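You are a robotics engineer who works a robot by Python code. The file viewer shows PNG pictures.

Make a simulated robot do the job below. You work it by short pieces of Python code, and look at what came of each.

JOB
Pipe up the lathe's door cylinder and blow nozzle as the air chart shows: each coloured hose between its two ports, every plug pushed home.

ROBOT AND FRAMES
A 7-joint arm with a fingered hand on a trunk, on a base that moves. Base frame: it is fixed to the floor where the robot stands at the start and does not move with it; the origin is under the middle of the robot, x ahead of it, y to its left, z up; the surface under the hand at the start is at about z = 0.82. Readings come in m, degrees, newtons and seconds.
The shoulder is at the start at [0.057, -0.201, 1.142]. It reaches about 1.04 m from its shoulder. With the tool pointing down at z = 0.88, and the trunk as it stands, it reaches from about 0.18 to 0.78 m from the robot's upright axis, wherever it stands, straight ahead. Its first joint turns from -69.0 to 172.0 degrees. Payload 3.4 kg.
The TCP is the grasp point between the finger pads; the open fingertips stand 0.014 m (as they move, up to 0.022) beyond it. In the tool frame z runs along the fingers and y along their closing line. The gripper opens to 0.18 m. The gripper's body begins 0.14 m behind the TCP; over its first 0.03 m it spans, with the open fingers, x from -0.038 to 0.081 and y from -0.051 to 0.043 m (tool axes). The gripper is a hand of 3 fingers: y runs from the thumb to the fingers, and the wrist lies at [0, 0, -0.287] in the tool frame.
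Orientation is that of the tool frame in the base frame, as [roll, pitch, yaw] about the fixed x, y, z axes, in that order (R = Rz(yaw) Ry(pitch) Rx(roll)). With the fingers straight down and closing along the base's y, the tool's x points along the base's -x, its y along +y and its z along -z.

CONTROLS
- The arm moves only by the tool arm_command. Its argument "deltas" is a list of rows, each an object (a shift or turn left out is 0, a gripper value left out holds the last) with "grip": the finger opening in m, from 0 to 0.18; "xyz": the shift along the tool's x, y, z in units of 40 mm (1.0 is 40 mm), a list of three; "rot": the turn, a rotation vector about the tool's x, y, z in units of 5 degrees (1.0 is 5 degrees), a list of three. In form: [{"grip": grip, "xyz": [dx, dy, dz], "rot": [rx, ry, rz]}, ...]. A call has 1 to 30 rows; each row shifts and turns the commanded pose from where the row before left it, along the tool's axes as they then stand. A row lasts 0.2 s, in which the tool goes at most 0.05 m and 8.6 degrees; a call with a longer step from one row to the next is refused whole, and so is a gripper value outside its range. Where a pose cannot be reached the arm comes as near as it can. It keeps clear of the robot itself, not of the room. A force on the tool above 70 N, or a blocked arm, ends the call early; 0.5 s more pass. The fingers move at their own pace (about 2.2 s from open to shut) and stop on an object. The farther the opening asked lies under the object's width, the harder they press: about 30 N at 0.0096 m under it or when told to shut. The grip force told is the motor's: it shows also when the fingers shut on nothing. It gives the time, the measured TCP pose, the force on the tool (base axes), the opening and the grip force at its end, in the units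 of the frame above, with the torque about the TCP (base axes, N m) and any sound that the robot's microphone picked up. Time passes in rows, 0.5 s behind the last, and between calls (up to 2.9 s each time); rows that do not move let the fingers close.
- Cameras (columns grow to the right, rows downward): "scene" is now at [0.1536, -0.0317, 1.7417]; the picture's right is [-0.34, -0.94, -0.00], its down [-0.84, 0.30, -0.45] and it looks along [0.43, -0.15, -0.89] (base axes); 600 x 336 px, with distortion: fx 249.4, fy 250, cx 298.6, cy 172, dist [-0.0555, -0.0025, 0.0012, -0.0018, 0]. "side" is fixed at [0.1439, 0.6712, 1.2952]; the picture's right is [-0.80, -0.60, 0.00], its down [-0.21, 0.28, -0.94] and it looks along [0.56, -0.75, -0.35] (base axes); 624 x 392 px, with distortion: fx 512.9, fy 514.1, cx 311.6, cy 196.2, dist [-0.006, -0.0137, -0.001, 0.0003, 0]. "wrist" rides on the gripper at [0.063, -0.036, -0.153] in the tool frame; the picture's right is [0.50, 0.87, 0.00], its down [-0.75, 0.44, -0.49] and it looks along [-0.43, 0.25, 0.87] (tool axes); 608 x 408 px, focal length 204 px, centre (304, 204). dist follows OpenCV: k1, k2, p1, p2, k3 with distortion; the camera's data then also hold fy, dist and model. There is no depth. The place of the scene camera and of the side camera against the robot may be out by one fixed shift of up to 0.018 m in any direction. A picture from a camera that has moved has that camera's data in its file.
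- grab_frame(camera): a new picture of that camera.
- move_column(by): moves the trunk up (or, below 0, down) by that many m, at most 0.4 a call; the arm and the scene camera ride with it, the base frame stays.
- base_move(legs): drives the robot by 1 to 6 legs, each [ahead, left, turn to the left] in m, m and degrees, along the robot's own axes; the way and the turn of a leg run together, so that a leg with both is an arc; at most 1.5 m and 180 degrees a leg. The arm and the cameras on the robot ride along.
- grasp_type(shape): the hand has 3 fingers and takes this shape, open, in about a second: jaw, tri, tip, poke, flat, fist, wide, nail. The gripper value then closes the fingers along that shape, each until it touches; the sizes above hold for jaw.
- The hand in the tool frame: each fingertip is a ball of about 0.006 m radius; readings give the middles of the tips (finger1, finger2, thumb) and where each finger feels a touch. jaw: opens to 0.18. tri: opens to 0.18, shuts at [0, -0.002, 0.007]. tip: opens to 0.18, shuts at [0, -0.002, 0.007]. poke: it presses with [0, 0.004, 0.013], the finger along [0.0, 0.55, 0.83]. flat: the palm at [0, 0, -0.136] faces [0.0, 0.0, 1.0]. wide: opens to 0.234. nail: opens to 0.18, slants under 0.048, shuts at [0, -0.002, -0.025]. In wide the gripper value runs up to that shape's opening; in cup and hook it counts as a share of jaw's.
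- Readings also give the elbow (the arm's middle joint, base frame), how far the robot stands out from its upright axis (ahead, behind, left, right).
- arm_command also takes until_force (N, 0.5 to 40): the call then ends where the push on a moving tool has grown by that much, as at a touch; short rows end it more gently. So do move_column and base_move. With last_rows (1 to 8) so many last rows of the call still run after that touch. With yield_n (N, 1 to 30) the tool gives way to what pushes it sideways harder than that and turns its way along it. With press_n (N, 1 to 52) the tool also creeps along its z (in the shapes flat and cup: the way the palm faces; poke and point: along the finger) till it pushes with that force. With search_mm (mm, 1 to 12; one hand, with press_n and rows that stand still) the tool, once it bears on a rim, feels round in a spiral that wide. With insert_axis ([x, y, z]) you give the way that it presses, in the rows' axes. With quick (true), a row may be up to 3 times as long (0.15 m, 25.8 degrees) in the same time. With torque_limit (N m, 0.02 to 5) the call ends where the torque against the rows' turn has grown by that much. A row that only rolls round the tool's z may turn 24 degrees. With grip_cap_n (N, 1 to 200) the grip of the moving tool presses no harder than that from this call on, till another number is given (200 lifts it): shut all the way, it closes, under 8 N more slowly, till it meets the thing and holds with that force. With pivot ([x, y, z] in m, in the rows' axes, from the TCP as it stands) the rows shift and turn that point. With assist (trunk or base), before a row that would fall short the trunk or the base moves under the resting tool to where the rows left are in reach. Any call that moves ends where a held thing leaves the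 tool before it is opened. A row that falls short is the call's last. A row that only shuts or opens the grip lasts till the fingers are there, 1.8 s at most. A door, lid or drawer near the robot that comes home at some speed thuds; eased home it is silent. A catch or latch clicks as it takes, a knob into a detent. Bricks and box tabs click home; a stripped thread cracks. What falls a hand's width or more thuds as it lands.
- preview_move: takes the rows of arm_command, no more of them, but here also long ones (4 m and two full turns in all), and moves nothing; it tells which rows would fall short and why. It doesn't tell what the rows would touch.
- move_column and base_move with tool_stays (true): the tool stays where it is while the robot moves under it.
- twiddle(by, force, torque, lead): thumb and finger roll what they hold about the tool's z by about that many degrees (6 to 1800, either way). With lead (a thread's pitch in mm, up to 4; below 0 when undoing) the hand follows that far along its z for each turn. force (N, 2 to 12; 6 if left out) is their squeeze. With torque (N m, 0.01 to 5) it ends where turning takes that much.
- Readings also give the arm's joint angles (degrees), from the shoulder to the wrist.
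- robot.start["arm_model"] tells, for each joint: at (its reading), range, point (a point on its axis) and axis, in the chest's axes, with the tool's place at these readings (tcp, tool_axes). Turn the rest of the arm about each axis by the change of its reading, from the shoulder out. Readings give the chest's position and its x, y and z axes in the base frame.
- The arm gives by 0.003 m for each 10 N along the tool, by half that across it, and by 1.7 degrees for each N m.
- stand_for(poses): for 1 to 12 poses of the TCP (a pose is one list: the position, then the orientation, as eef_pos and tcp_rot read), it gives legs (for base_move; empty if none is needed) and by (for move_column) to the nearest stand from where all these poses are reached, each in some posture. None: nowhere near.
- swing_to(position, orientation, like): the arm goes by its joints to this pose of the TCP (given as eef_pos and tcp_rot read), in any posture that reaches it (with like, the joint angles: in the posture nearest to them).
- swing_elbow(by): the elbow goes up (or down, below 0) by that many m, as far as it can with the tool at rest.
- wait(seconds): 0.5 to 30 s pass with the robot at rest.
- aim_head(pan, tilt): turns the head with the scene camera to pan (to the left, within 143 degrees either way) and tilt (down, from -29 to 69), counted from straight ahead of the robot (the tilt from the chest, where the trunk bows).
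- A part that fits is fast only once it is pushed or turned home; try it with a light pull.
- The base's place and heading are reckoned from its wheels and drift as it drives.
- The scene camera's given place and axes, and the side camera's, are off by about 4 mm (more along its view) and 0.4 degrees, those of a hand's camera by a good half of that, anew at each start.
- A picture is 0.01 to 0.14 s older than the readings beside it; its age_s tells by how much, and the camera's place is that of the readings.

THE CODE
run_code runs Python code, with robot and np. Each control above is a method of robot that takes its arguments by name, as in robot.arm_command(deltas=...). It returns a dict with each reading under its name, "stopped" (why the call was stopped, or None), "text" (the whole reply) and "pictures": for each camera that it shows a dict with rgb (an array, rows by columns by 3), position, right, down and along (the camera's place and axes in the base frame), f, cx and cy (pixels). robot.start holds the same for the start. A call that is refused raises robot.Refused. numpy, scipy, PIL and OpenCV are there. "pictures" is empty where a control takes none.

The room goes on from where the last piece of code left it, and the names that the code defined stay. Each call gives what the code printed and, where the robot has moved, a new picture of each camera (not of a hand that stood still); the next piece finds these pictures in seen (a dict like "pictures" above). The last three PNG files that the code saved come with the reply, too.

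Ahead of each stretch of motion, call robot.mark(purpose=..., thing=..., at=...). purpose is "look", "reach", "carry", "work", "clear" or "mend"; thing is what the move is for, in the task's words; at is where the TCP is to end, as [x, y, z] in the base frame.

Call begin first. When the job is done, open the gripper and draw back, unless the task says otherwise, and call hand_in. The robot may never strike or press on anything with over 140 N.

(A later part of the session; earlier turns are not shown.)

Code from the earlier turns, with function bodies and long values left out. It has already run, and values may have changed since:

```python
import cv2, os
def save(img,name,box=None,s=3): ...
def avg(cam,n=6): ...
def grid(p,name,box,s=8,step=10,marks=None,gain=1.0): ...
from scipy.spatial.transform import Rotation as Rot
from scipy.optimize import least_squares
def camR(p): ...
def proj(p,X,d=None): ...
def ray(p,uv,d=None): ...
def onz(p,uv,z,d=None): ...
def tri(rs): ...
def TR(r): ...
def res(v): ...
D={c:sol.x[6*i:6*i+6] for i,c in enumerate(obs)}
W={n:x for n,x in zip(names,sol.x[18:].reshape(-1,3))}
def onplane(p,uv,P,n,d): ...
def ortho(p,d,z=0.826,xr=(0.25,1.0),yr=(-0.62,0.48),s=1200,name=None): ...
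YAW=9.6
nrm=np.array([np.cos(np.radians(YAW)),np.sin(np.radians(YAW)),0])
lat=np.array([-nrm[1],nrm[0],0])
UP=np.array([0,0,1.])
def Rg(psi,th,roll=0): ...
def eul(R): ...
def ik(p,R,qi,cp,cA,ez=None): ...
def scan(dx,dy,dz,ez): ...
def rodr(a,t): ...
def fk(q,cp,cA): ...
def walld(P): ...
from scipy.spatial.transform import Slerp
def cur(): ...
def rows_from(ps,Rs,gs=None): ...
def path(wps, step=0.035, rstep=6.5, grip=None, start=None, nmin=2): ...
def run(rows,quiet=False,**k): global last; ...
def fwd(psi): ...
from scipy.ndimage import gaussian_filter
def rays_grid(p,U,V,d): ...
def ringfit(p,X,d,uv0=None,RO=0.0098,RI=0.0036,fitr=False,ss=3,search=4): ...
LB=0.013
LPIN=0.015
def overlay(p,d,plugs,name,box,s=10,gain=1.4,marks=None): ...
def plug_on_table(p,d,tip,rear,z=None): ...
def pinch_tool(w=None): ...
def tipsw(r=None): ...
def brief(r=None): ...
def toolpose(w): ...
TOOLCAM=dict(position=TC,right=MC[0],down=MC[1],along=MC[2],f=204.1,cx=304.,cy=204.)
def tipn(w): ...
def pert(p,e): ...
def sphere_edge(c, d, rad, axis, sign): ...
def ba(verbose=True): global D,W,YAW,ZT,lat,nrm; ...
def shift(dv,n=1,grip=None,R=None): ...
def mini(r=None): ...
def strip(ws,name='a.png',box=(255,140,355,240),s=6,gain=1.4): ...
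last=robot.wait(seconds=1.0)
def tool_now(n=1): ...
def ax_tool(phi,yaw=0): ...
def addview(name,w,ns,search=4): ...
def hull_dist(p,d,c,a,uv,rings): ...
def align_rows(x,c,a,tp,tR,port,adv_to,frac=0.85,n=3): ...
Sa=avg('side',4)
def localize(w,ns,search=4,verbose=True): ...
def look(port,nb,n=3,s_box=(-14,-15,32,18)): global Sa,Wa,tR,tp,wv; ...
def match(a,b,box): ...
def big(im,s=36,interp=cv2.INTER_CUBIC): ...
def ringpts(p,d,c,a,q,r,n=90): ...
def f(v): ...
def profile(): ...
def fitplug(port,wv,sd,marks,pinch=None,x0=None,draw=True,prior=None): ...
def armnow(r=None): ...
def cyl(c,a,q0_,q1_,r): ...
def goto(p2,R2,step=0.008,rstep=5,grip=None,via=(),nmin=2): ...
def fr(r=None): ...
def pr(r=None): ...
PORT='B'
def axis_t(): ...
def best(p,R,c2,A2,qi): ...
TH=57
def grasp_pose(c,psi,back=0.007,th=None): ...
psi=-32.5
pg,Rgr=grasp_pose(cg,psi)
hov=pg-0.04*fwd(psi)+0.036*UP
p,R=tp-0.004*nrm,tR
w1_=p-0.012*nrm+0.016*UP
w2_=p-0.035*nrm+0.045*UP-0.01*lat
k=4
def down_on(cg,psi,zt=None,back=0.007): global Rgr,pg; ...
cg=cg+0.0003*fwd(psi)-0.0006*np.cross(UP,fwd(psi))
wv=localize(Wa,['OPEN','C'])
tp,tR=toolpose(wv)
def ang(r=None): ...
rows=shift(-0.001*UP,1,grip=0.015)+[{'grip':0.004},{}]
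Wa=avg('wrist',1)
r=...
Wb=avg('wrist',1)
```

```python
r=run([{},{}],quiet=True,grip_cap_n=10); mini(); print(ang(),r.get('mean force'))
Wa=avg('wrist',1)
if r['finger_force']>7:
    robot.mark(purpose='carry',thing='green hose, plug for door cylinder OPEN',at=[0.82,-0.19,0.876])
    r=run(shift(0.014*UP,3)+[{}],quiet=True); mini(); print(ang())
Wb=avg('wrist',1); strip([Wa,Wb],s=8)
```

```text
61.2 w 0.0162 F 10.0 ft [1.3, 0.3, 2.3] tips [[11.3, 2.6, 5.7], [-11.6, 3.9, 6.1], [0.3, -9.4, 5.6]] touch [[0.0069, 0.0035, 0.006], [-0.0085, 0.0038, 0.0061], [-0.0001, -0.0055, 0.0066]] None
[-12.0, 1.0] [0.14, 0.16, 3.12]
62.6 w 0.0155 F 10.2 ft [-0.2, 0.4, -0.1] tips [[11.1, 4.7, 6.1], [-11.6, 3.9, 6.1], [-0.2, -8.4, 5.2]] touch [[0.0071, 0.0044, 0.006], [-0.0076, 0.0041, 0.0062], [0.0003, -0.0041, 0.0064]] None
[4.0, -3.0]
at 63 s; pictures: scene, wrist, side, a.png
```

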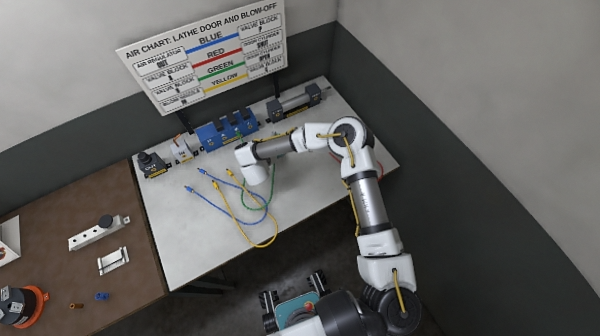

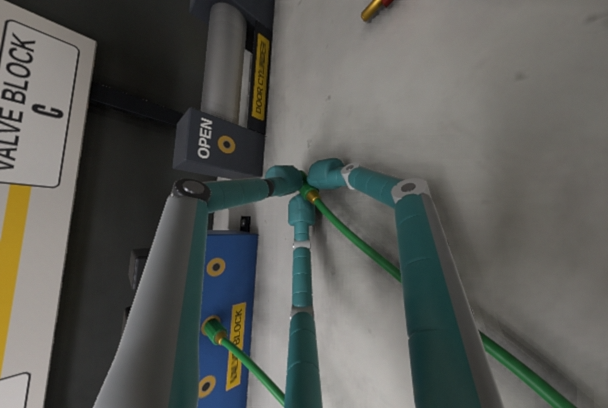

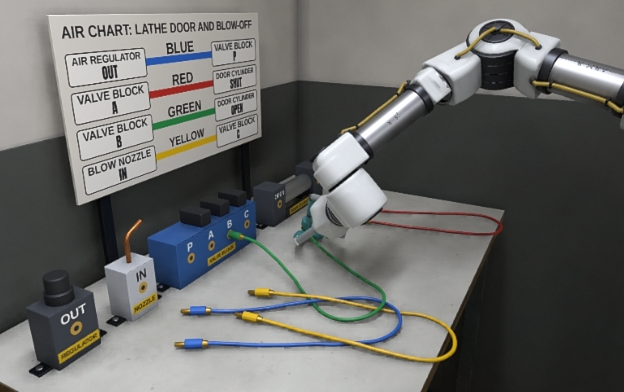

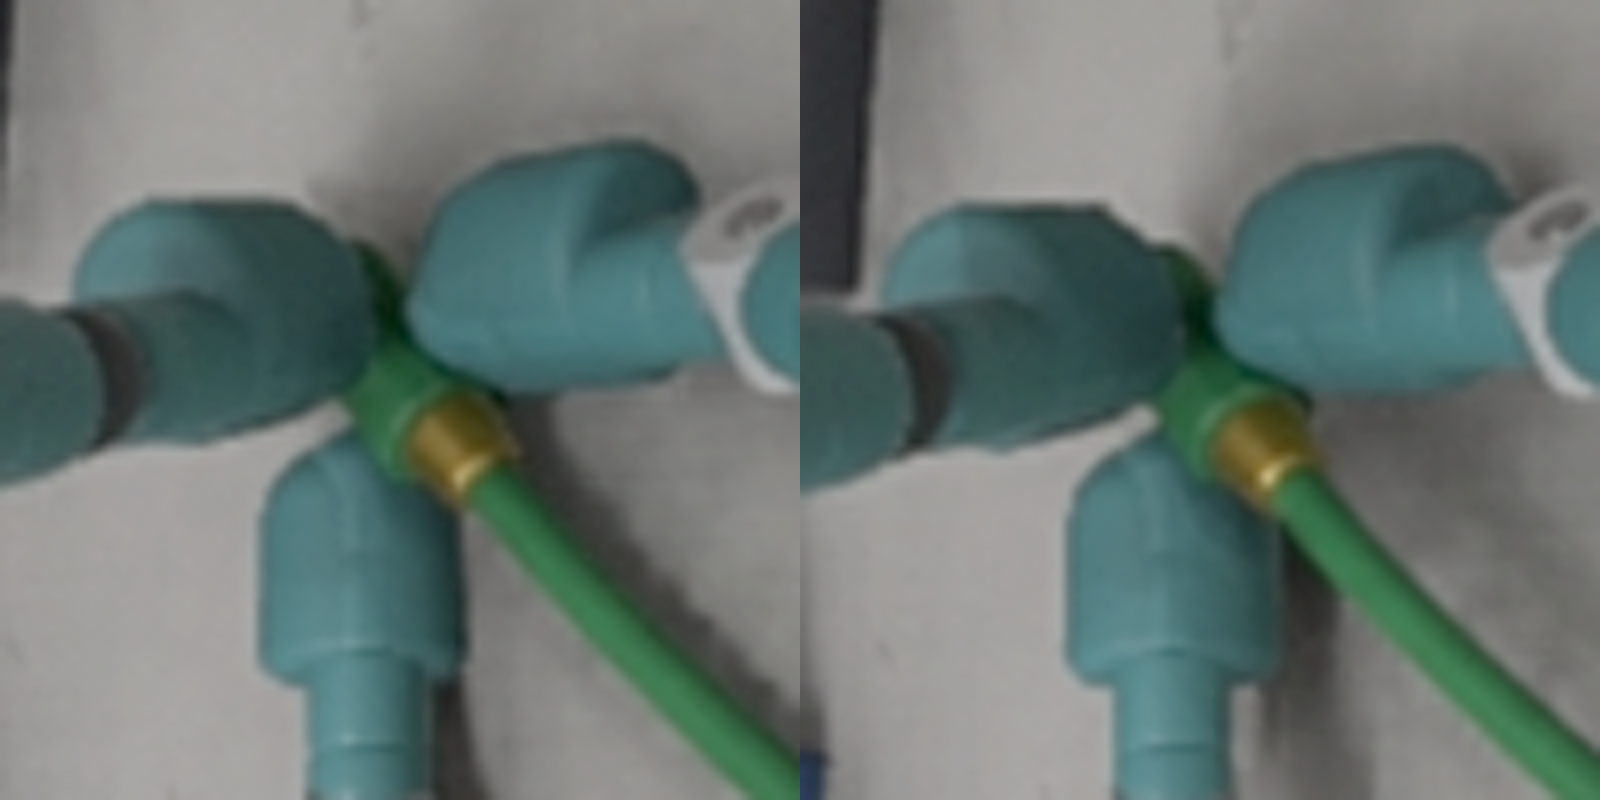

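```python
def carry(port,th=57,phi=None,dist=0.009,via=None,back=0.0065,step=0.025,rstep=5.5,preview_only=False):
    global PORT
    PORT=port
    a_t=ax_tool(90-th if phi is None else phi); tip_t=np.array([0,0.0045,0.0065])+(back+0.028)*a_t
    R2=Rg(YAW,th); tgt=W[port]-dist*nrm-R2@tip_t
    p,R,_=tool_now()
    if via is None:
        mid=(p+tgt)/2-0.012*nrm; mid[2]=tgt[2]-0.004
        via=[(mid,Slerp([0,1],Rot.from_matrix([R,R2]))(0.6).as_matrix())]
    rows=path(via+[(tgt,R2)],step=step,rstep=rstep,start=(p,R))
    t=robot.preview_move(deltas=rows)['text']; print(len(rows),t.split('\n')[0])
    if preview_only or not t.startswith('every'): return
    robot.mark(purpose='carry',thing=THING,at=[float(v) for v in tgt])
    run(rows+[{}],quiet=True); mini(); print(ang(),fr(),last['joint angles'])
THING='green hose, plug for door cylinder OPEN'
carry('OPEN')
look('OPEN',['SHUT','C','OPEN'])
```

```text
9 every row is in reach
65.0 w 0.0154 F 9.9 ft [-0.6, 0.1, -0.2] tips [[9.4, 4.6, 5.5], [-12.1, 6.0, 6.1], [0.4, -6.5, 4.6]] touch [[0.0071, 0.0049, 0.0064], [-0.0079, 0.0053, 0.0064], [0.0004, -0.0036, 0.0071]] None
[-18.0, 6.0] [-0.6  0.2 -0.2] [114.4, 41.7, -123.5, 91.4, -139.1, 31.9, 78.0]
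Traceback (most recent call last):
  File "code36", line 5, in look
    wv=localize(Wa,nb) if nb else Wa
       ~~~~~~~~^^^^^^^
  File "code35", line 5, in localize
    uv,t,e=ringfit(w,W[n],D['wrist'],RI=0.0039,search=search); o[n]=uv
           ~~~~~~~^^^^^^^^^^^^^^^^^^^^^^^^^^^^^^^^^^^^^^^^^^^
  File "code14", line 19, in ringfit
    c,v=rays_grid(p,U,V,d); Q=c+v*(((X-c)@nrm)/(v@nrm))[:,None]-X
        ~~~~~~~~~^^^^^^^^^
  File "code14", line 6, in rays_grid
    xy=cv2.undistortPoints(np.stack([U.ravel(),V.ravel()],1)[:,None,:].astype(float),K,Dd)[:,0]
       ~~~~~~~~~~~~~~~~~~~^^^^^^^^^^^^^^^^^^^^^^^^^^^^^^^^^^^^^^^^^^^^^^^^^^^^^^^^^^^^^^^^
cv2.error: OpenCV(4.12.0) /io/opencv/modules/calib3d/src/undistort.dispatch.cpp:347: error: (-215:Assertion failed) CV_IS_MAT(_src) && CV_IS_MAT(_dst) && (_src->rows == 1 || _src->cols == 1) && (_dst->rows == 1 || _dst->cols == 1) && _src->cols + _src->rows - 1 == _dst->rows + _dst->cols - 1 && (CV_MAT_TYPE(_src->type) == CV_32FC2 || CV_MAT_TYPE(_src->type) == CV_64FC2) && (CV_MAT_TYPE(_dst->type) == CV_32FC2 || CV_MAT_TYPE(_dst->type) == CV_64FC2) in function 'cvUndistortPointsInternal'
at 66 s; pictures: scene, wrist, side
```

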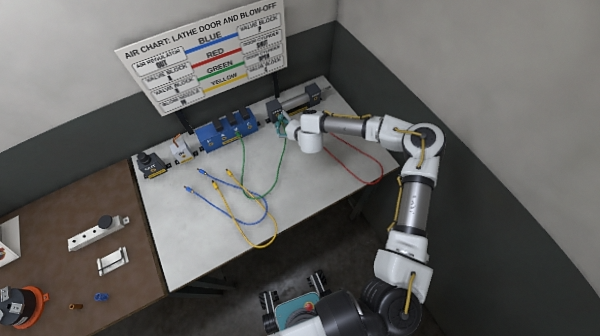

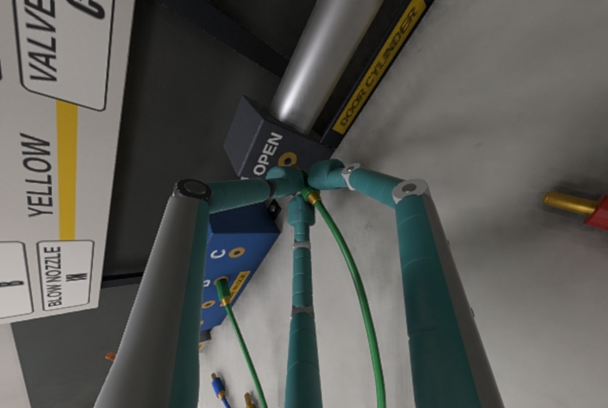

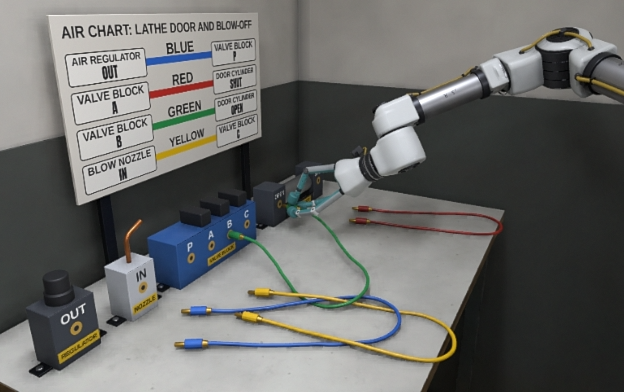

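```python
def ringfit(p,X,d,uv0=None,RO=0.0098,RI=0.0039,ss=3,search=4,**kw):
    ang_=np.linspace(0,6.28,16); cir=proj(p,X+0.016*(np.outer(np.cos(ang_),lat)+np.outer(np.sin(ang_),UP)),d)
    x0,y0=np.floor(cir.min(0)).astype(int)-1; x1,y1=np.ceil(cir.max(0)).astype(int)+2
    H,Wd=p['rgb'].shape[:2]; x0=max(x0,0);y0=max(y0,0);x1=min(x1,Wd);y1=min(y1,H)
    if x1-x0<8 or y1-y0<8: return None,None,None
    U,V=np.meshgrid((np.arange((x1-x0)*ss)+.5)/ss-.5+x0,(np.arange((y1-y0)*ss)+.5)/ss-.5+y0)
    c,v=rays_grid(p,U,V,d); Q=c+v*(((X-c)@nrm)/(v@nrm))[:,None]-X
    a=(Q@lat).reshape(U.shape); b=(Q@UP).reshape(U.shape)
    img=p['rgb'][y0:y1,x0:x1].astype(float)
    r_,g_,b_=img[...,0],img[...,1],img[...,2]
    occ=((g_>r_*1.22)&(g_>b_*0.88))|((r_>g_*1.9)&(r_>b_*1.9))
    occ=cv2.dilate(occ.astype(np.uint8),np.ones((3,3),np.uint8))>0
    if 'mask' in kw and kw['mask'] is not None: occ|=kw['mask'][y0:y1,x0:x1]
    dn=lambda M: M.reshape(y1-y0,ss,x1-x0,ss).mean((1,3))
    px=np.linalg.norm(X-c)/p['f']/ss
    def f(t,m):
        r=np.hypot(a-t[0]/1000,b-t[1]/1000)
        A=[dn(gaussian_filter(1/(1+np.exp(np.clip((r-q)/(0.4*px),-40,40))),0.55*ss)) for q in (RO,RI)]
        A=np.stack([np.ones(m.sum()),A[0][m],A[1][m]],1); co=np.linalg.lstsq(A,img[m],rcond=None)[0]
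        return (A@co-img[m]).ravel()
    t=np.zeros(2); da,db=dn(a),dn(b)
    if search:
        bestc=1e18; tb=t
        for i in np.arange(-search,search+.1,2):
            for j in np.arange(-search,search+.1,2):
                m=(np.hypot(da-i/1000,db-j/1000)<0.012)&~occ
                if m.sum()<25: continue
                e=np.mean(f(np.array([i,j]),m)**2)/np.mean(np.var(img[m],axis=0))
                if e<bestc: bestc=e;tb=np.array([i,j],float)
        t=tb
    for it in range(2):
        m0=np.hypot(da-t[0]/1000,db-t[1]/1000)<0.0122; m=m0&~occ
        if m.sum()<max(25,0.3*m0.sum()): return None,None,None
        s=least_squares(f,t,args=(m,),loss='soft_l1',f_scale=6); t=s.x
    return proj(p,X+lat*t[0]/1000+UP*t[1]/1000,d)[0],t,np.sqrt(np.mean(s.fun**2))
def localize(w,ns,search=4,verbose=True,sp=0.0007,sr=0.0015):
    o={}
    for n in ns:
        uv,t,e=ringfit(w,W[n],D['wrist'],search=search)
        if uv is None or e>11: 
            if verbose: print(n,'unusable',e,end='; ')
            continue
        o[n]=uv
        if verbose: print(n,t.round(1),round(e,1),end='; ')
    if not o: return w
    def f(e):
        return np.r_[e[:3]/sp,e[3:]/sr,((proj(pert(w,e),[W[n] for n in o],D['wrist'])-np.array(list(o.values())))/0.2).ravel()]
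    s=least_squares(f,np.zeros(6),x_scale=1e-3,loss='soft_l1',f_scale=2)
    if verbose: print('pert',s.x,'res',np.abs(s.fun[6:]).max().round(1))
    return pert(w,s.x)
def nomplug(phi=33,back=0.0065):
    a_t=ax_tool(phi); T=np.array(last['fingertips']); pin=(T[0]+T[1])/2
    return tp+tR@(pin+back*a_t),tR@a_t
look('OPEN',['C','OPEN'])
c,a=nomplug(); overlay(wv,D['wrist'],[(c,a)],'c.png',(275,150,330,212),s=14,gain=2)
```

```text
C [ 1.1 -0.5] 4.8; OPEN [ 0.4 -0.7] 5.7; pert [ 0.0006  0.      0.0001 -0.0004 -0.0005 -0.0002] res 0.4

TCP from port (along,left,up mm) [-45.8   0.9   7.4]
at 66 s; pictures: a.png, b.png, c.png
```

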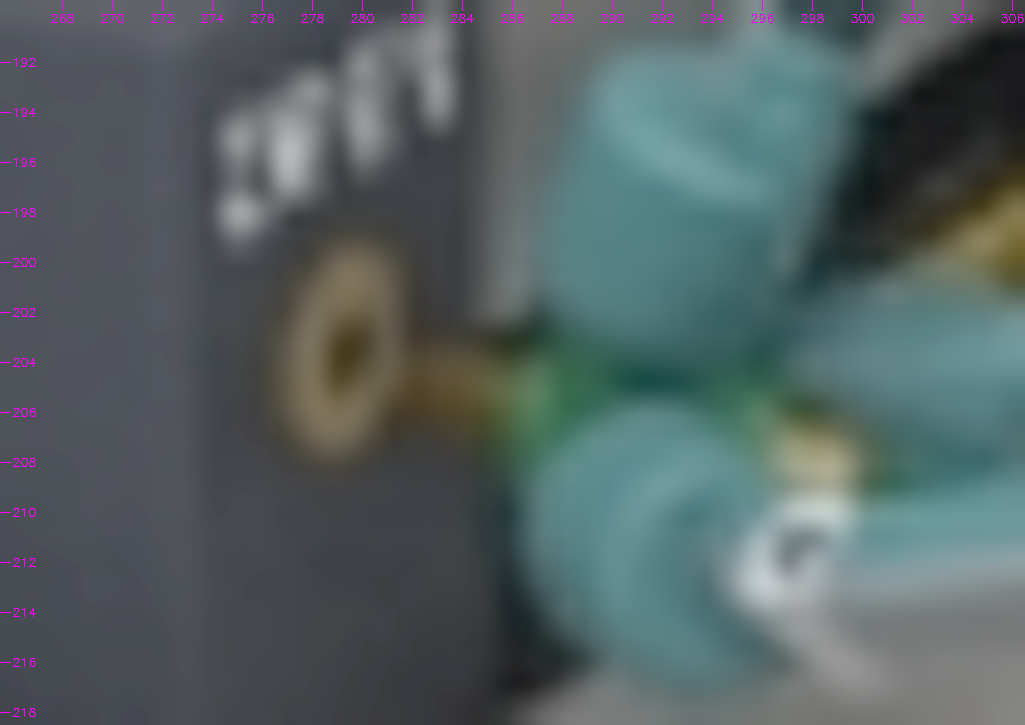

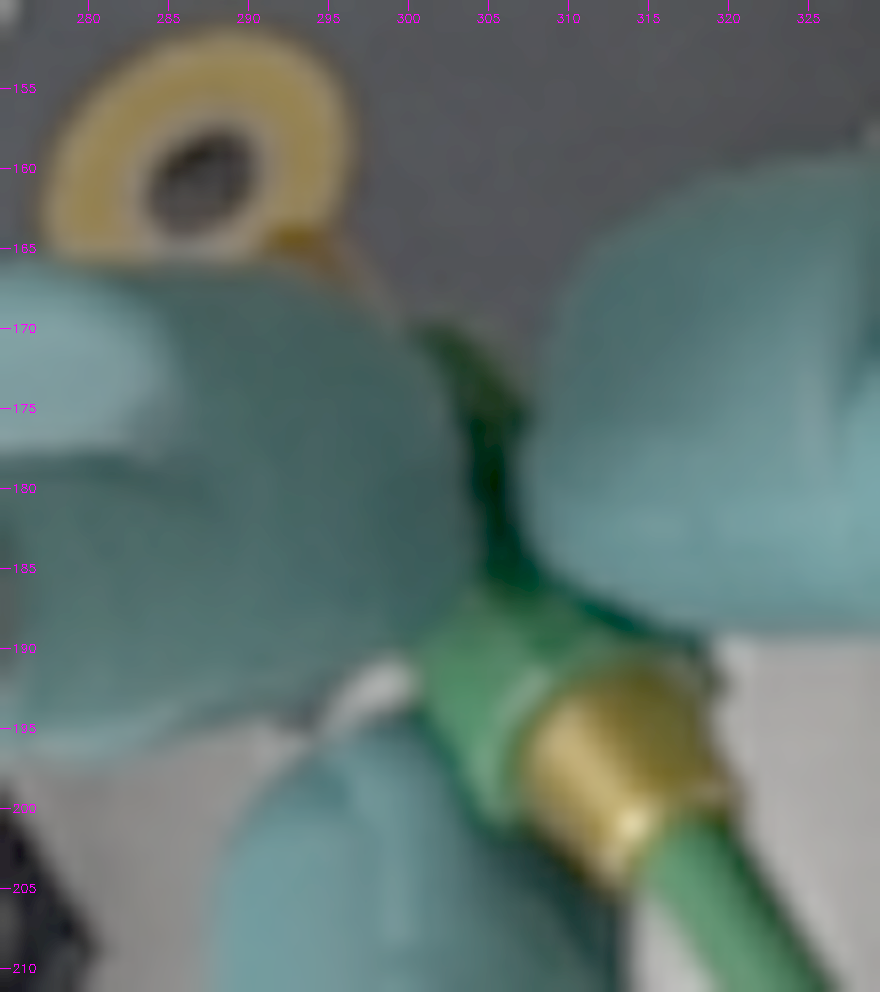

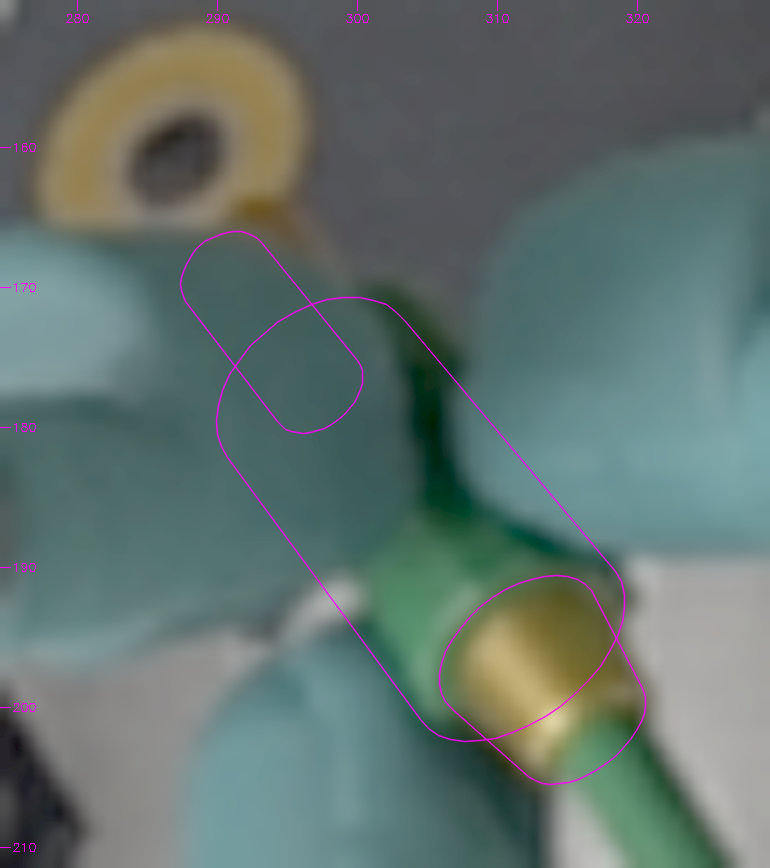

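```python
def pinchw():
    T=np.array(last['fingertips']); return tp+tR@((T[0]+T[1])/2)
marks=[('s','line',(283,204.9),0.35),('s','pt',(287.3,205.6),13,0.8),('s','pt',(298.2,208.0),-16.5,0.6),('w','pt',(316.7,201.6),-20.4,0.8)]+[('w','pin',uv,0.5) for uv in [(293,163.3),(295.5,164.5),(298.3,168)]]+[('w','body',uv,0.5) for uv in [(301.5,169.4),(304.5,171.3),(307.3,175),(300.5,192.5),(304,199.5),(319.8,192)]]+[('w','fer',uv,0.5) for uv in [(313,205.5),(321,200),(308.5,201.5)]]
x,c,a=fitplug('OPEN',wv,Sa,marks,pinch=pinchw())
```

```text
tip along,left,up [mm], yaw,pitch [-8.8 -0.4 -1.  -3.8  0.4] +- [0.5 0.3 0.6 0.7 1. ] res [-0.3  0.  -0.9  0.8  0.2  0.8  0.7 -0.4  0.3  0.7  0.5  0.9  0.6 -1.3 -1.3 -1.3  0.5  0.8  0.4  0.4  0.5 -0.1  0.4  1.3]
pinch along plug -7.1
at 66 s; pictures: a.png, b.png
```

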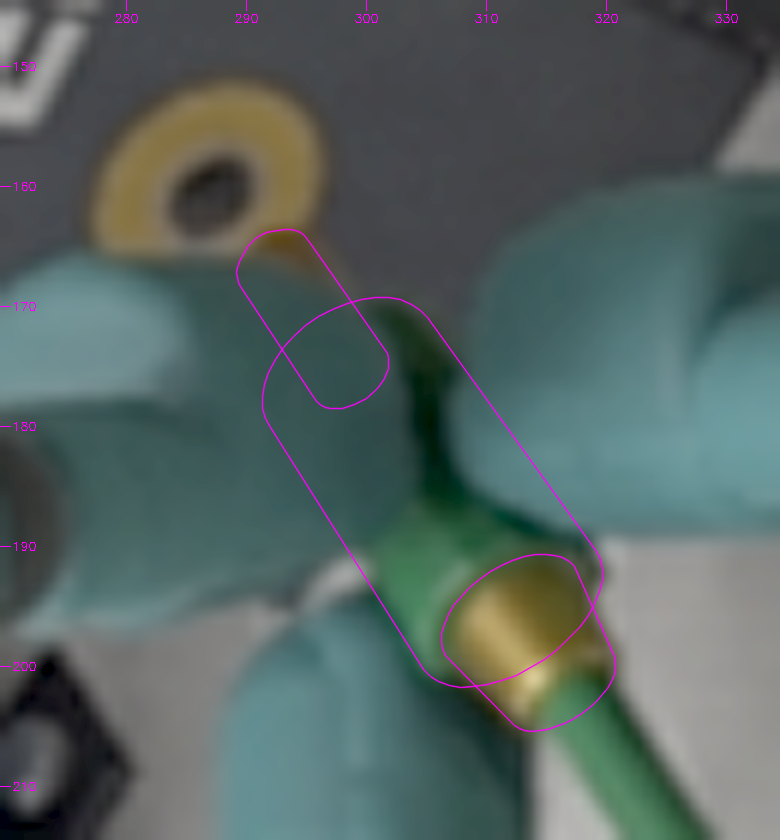

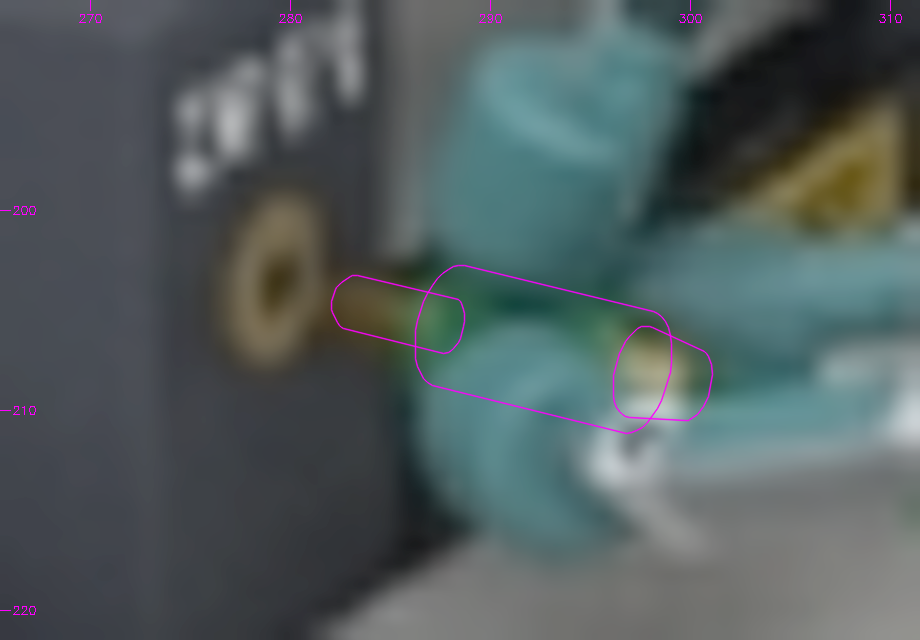

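```python
def align_rows(c,a,port,adv_to,frac=0.9,n=2,up=0.0):
    tip=c+(LB+LPIN)*a
    rv=np.cross(a,nrm); rv=rv/np.linalg.norm(rv)*np.arcsin(np.linalg.norm(rv))*frac
    Q=Rot.from_rotvec(rv).as_matrix(); R2=Q@tR
    p2=W[port]+adv_to*nrm+up*UP+Q@(tp-tip)
    return path([(p2,R2)],step=0.004,rstep=3,start=(tp,tR),nmin=n),p2,R2
robot.mark(purpose='work',thing='green hose, plug into door cylinder OPEN',at=[0.846,-0.185,0.878])
rows,p2,R2=align_rows(c,a,'OPEN',-0.005,up=0.0003)
P0=p2+0.005*nrm  # TCP when the tip is at the face
r=run(rows+shift(0.018*nrm,9,R=R2),until_force=4,quiet=True); mini(); print(ang(),fr(),r.get('heard'))
look('OPEN',['C','OPEN']); d=tp-P0; print('depth by hand',(np.array([d@nrm,d@lat,d[2]])*1000).round(1))
```

```text
68.3 w 0.0146 F 9.8 ft [-0.7, -0.4, 0.1] tips [[9.9, 2.9, 4.5], [-10.5, 4.0, 6.5], [0.6, -4.9, 4.5]] touch [[0.0075, 0.0053, 0.0085], [-0.0067, 0.0049, 0.0061], [0.0012, -0.0014, 0.0066]] stopped in row 10: the force on the tool changed by as much as was asked; the commanded pose now lies on the row's line, as far along as the tool got
[-60.0, -8.0] [-0.8 -0.3  0.1] None
C [-0.7  2.1] 4.7; OPEN [0.3 1.9] 5.4; pert [-0.0006 -0.0007 -0.001  -0.001   0.0007  0.0002] res 0.3

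TCP from port (along,left,up mm) [-33.   -0.6   8.5]
depth by hand [ 4.   0.3 -0.4]
at 69 s; pictures: scene, wrist, side, a.png, b.png
```

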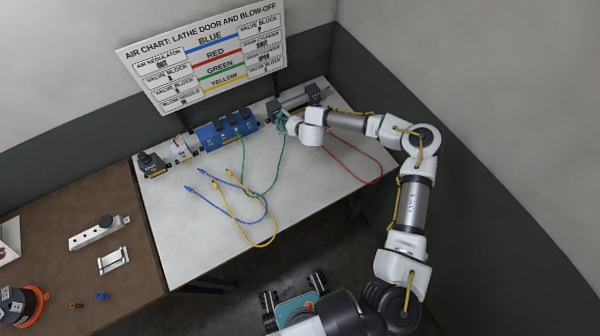

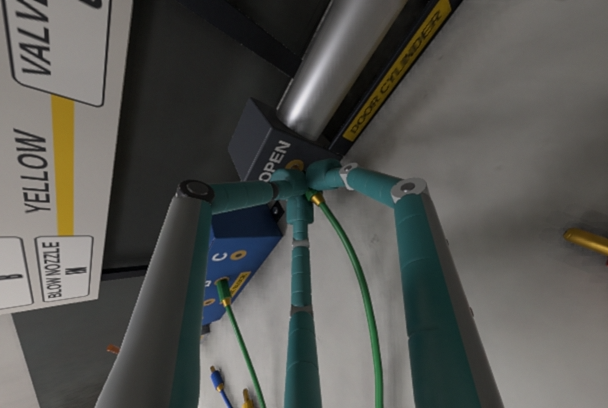

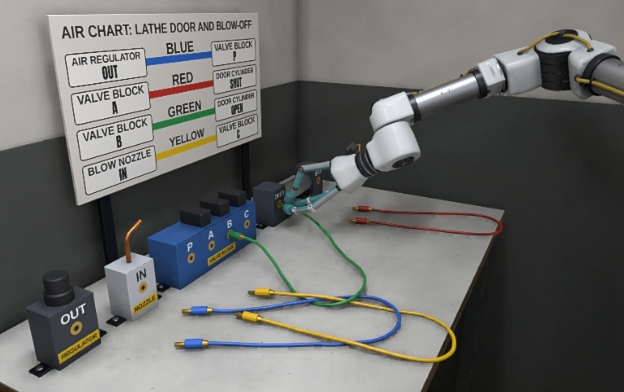

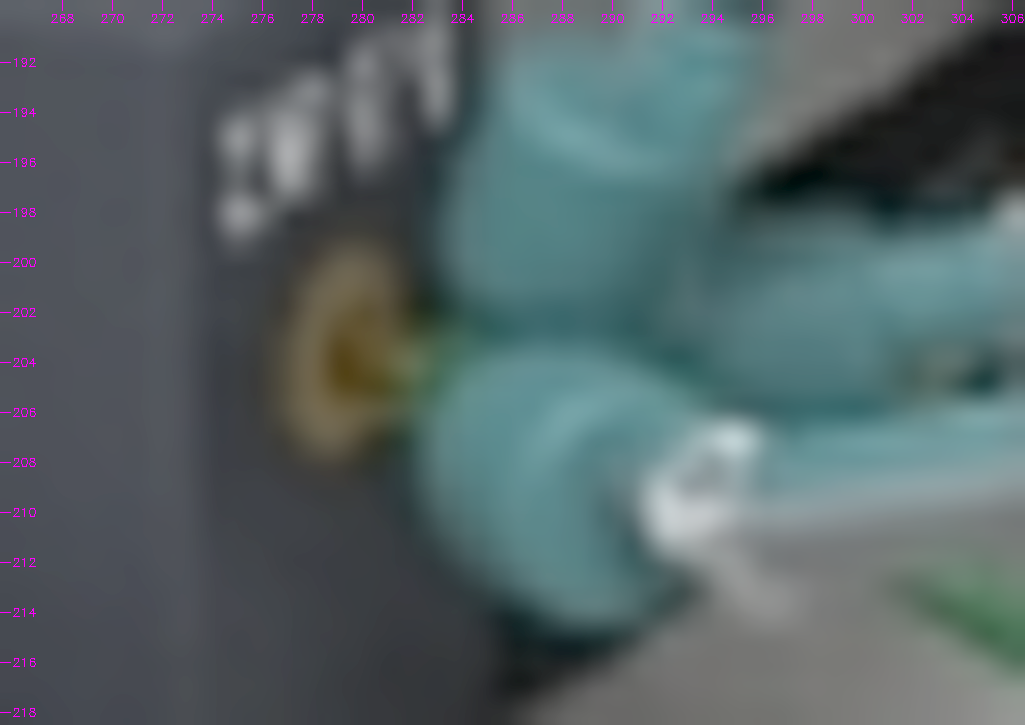

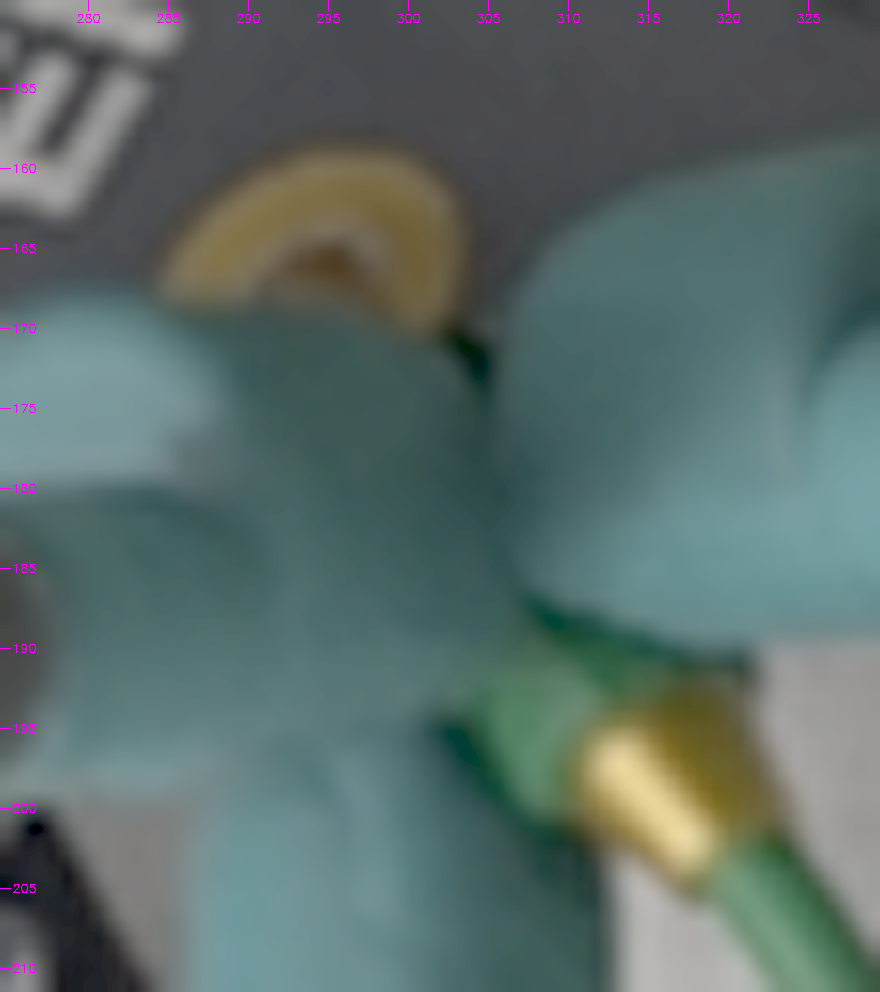

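```python
robot.mark(purpose='work',thing='green hose, plug into door cylinder OPEN',at=[0.83,-0.187,0.86])
r=run([{'grip':0.032},{}],quiet=True); mini()
look('OPEN',['C','OPEN'])
grid(Wa,'b.png',(275,150,345,225),s=13,step=5,gain=1.7)
```

```text
69.8 w 0.033 F 0.0 ft [0.0, 0.5, 0.4] tips [[19.9, 10.5, 8.3], [-20.6, 11.1, 7.9], [-0.3, -22.2, 7.8]] touch None None
C [-0.6  2.1] 5.0; OPEN [0.2 1.8] 7.0; pert [-0.0004 -0.0005 -0.001  -0.0012  0.0006  0.0003] res 0.5

TCP from port (along,left,up mm) [-32.8  -0.8   9. ]
at 70 s; pictures: scene, wrist, side, a.png, b.png
```

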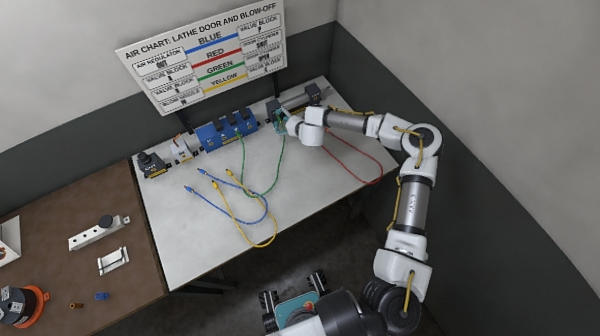

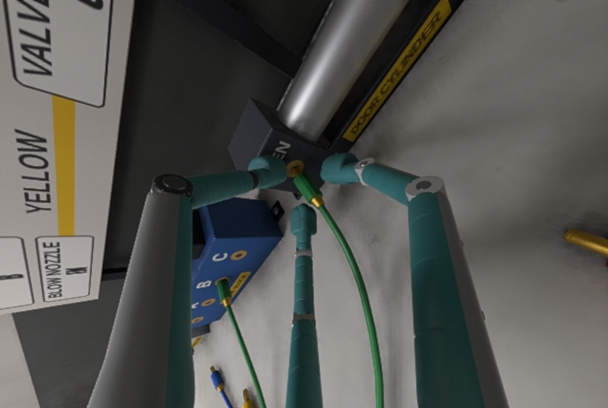

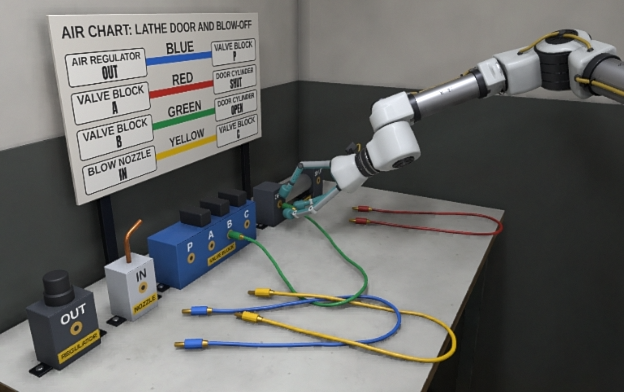

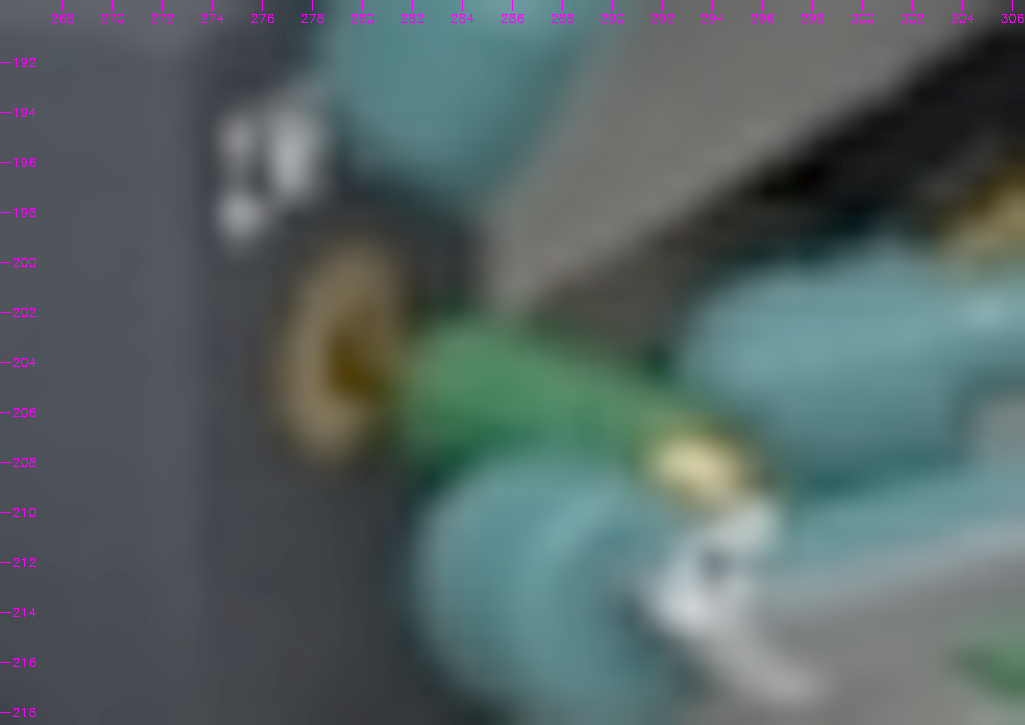

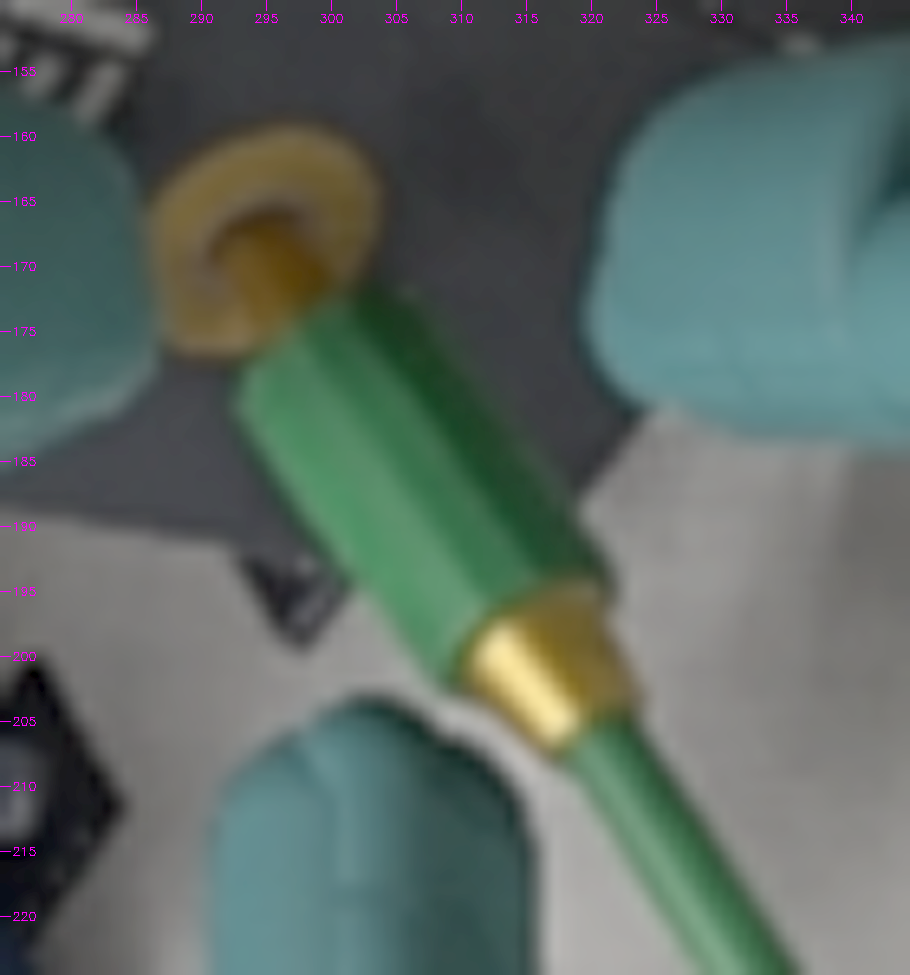

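```python
marks=[('s','line',(280.5,204.0),0.4),('s','body',(284.5,202.1),0.5),('s','body',(289,204),0.5),('s','body',(281.6,205.5),0.6),('s','pt',(293.5,208.4),-16.5,0.6),('w','pt',(320.6,205.4),-20.4,0.8)]+[('w','body',uv,0.5) for uv in [(292.4,181),(293.3,177.5),(303.5,171.3),(306,172.3),(314,183),(322.2,195),(298.3,190),(308.5,202.7)]]+[('w','fer',uv,0.5) for uv in [(317.5,208.3),(324,203.5)]]+[('w','pin',uv,0.5) for uv in [(293,173.8),(299.8,170)]]
x,c,a=fitplug('OPEN',wv,Sa,marks,x0=[3,0,0,0,5])
def regrip_pose(c,a,th,s_=-0.0065,h=0.0):
    nu=np.cross(a,np.cross(UP,a)); nu/=np.linalg.norm(nu)
    R2=Rg(YAW,th); return c+s_*a+h*nu-R2@np.array([0,0,0.006]),R2
for th in (78,75,72):
    p2,R2=regrip_pose(c,a,th); rows=goto(p2,R2)+shift(0.025*nrm+0.004*UP,3,R=R2)
    print(th,robot.preview_move(deltas=rows)['text'].split('\n')[0])
```

```text
tip along,left,up [mm], yaw,pitch [ 3.3 -0.   1.5 -3.5  9.1] +- [0.4 0.5 0.7 1.2 1.8] res [-0.2  0.6 -0.8 -0.2 -0.4  0.3  0.6  1.3 -0.5 -0.8  1.1  1.   0.3  0.  -0.7  1.   1.1 -0.6  0.6  0.2 -0.6  1.6]
78 every row is in reach
75 every row is in reach
72 every row is in reach
at 70 s; pictures: scene, wrist, side, a.png, b.png
```

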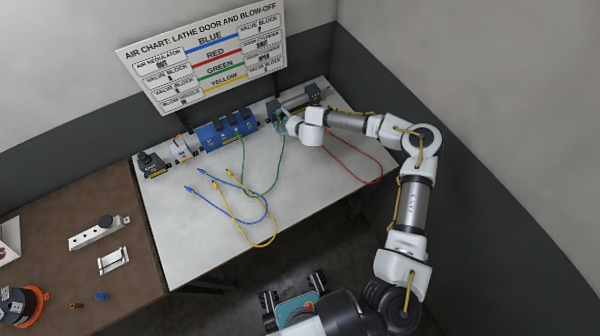

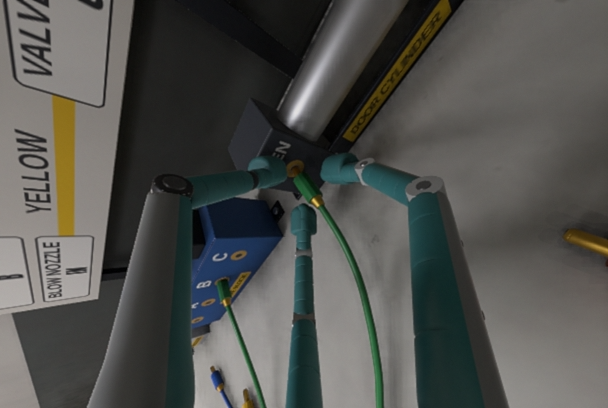

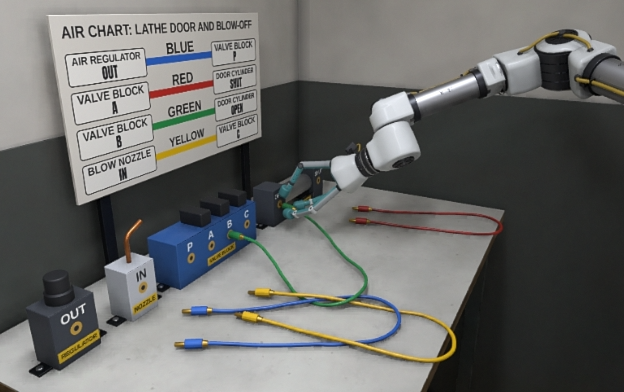

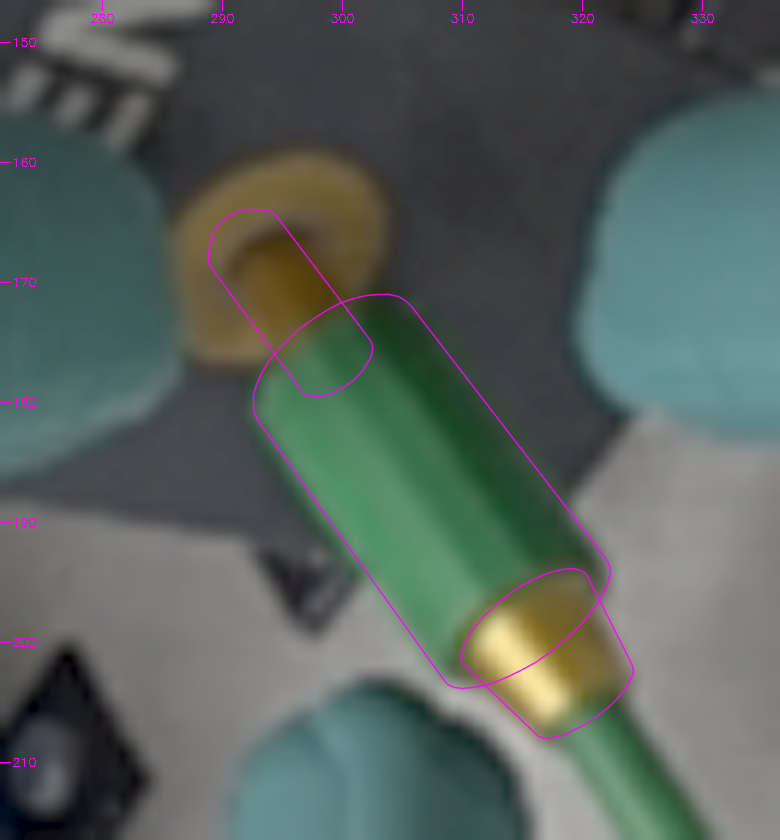

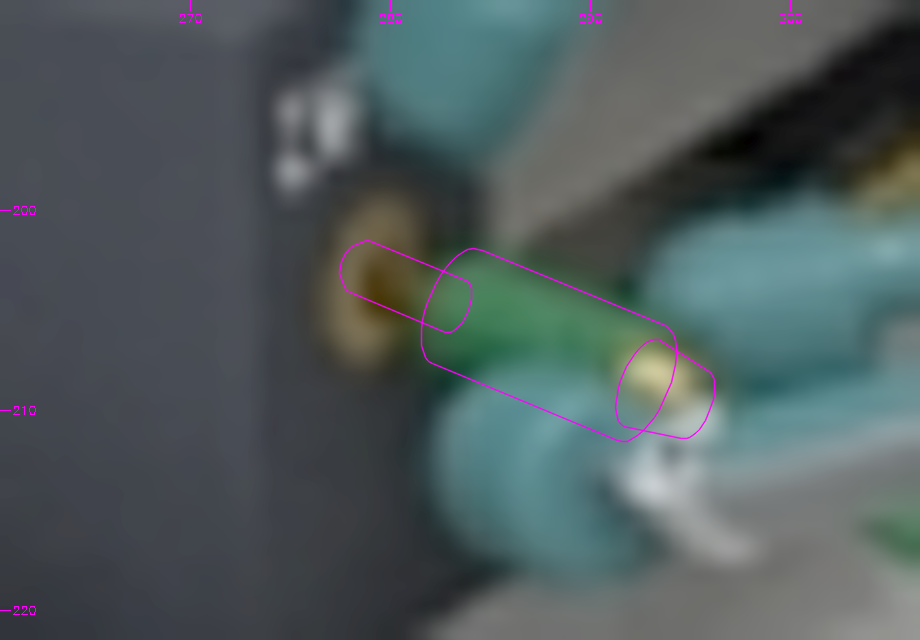

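```python
def regrip(c,a,th=78,s_=-0.006,h=0.0):
    global Qg
    p2,R2=regrip_pose(c,a,th,s_,h); Qg=c+s_*a
    rows=goto(p2,R2,step=0.008,rstep=6); rows[-2]['grip']=0.027
    run(rows,quiet=True,grip_cap_n=4)
    w_=localize(avg('wrist',2),NB,verbose=False); d=toolpose(w_)[0]-p2; print('off',(np.array([d@nrm,d@lat,d[2]])*1000).round(1),last['joint angles'])
    if np.abs(d).max()>0.003: return False
    run(shift(-d,1,grip=0.004)+[{},{}],quiet=True,grip_cap_n=4); mini(); print(ang(),fr())
    return True
NB=['C','OPEN']
ok=regrip(c,a)
look('OPEN',NB)
```

```text
off [-0.5  0.3  0.3] [35.8, 33.5, -23.7, 94.6, -164.1, 32.7, 24.7]
74.7 w 0.0036 F 0.0 ft [0.0, 0.1, -0.4] tips [[6.5, 4.1, 6.8], [-6.9, 4.2, 6.8], [-0.3, -8.0, 6.8]] touch None None
[] [ 0.2 -0.3 -0.3]
C [0.1 0.3] 4.3; OPEN [1.1 0.3] 3.6; pert [-0.0005 -0.0014  0.      0.0001  0.0002  0.0002] res 0.7

TCP from port (along,left,up mm) [-36.4   2.5  -2.5]
at 75 s; pictures: scene, wrist, side, a.png, b.png
```

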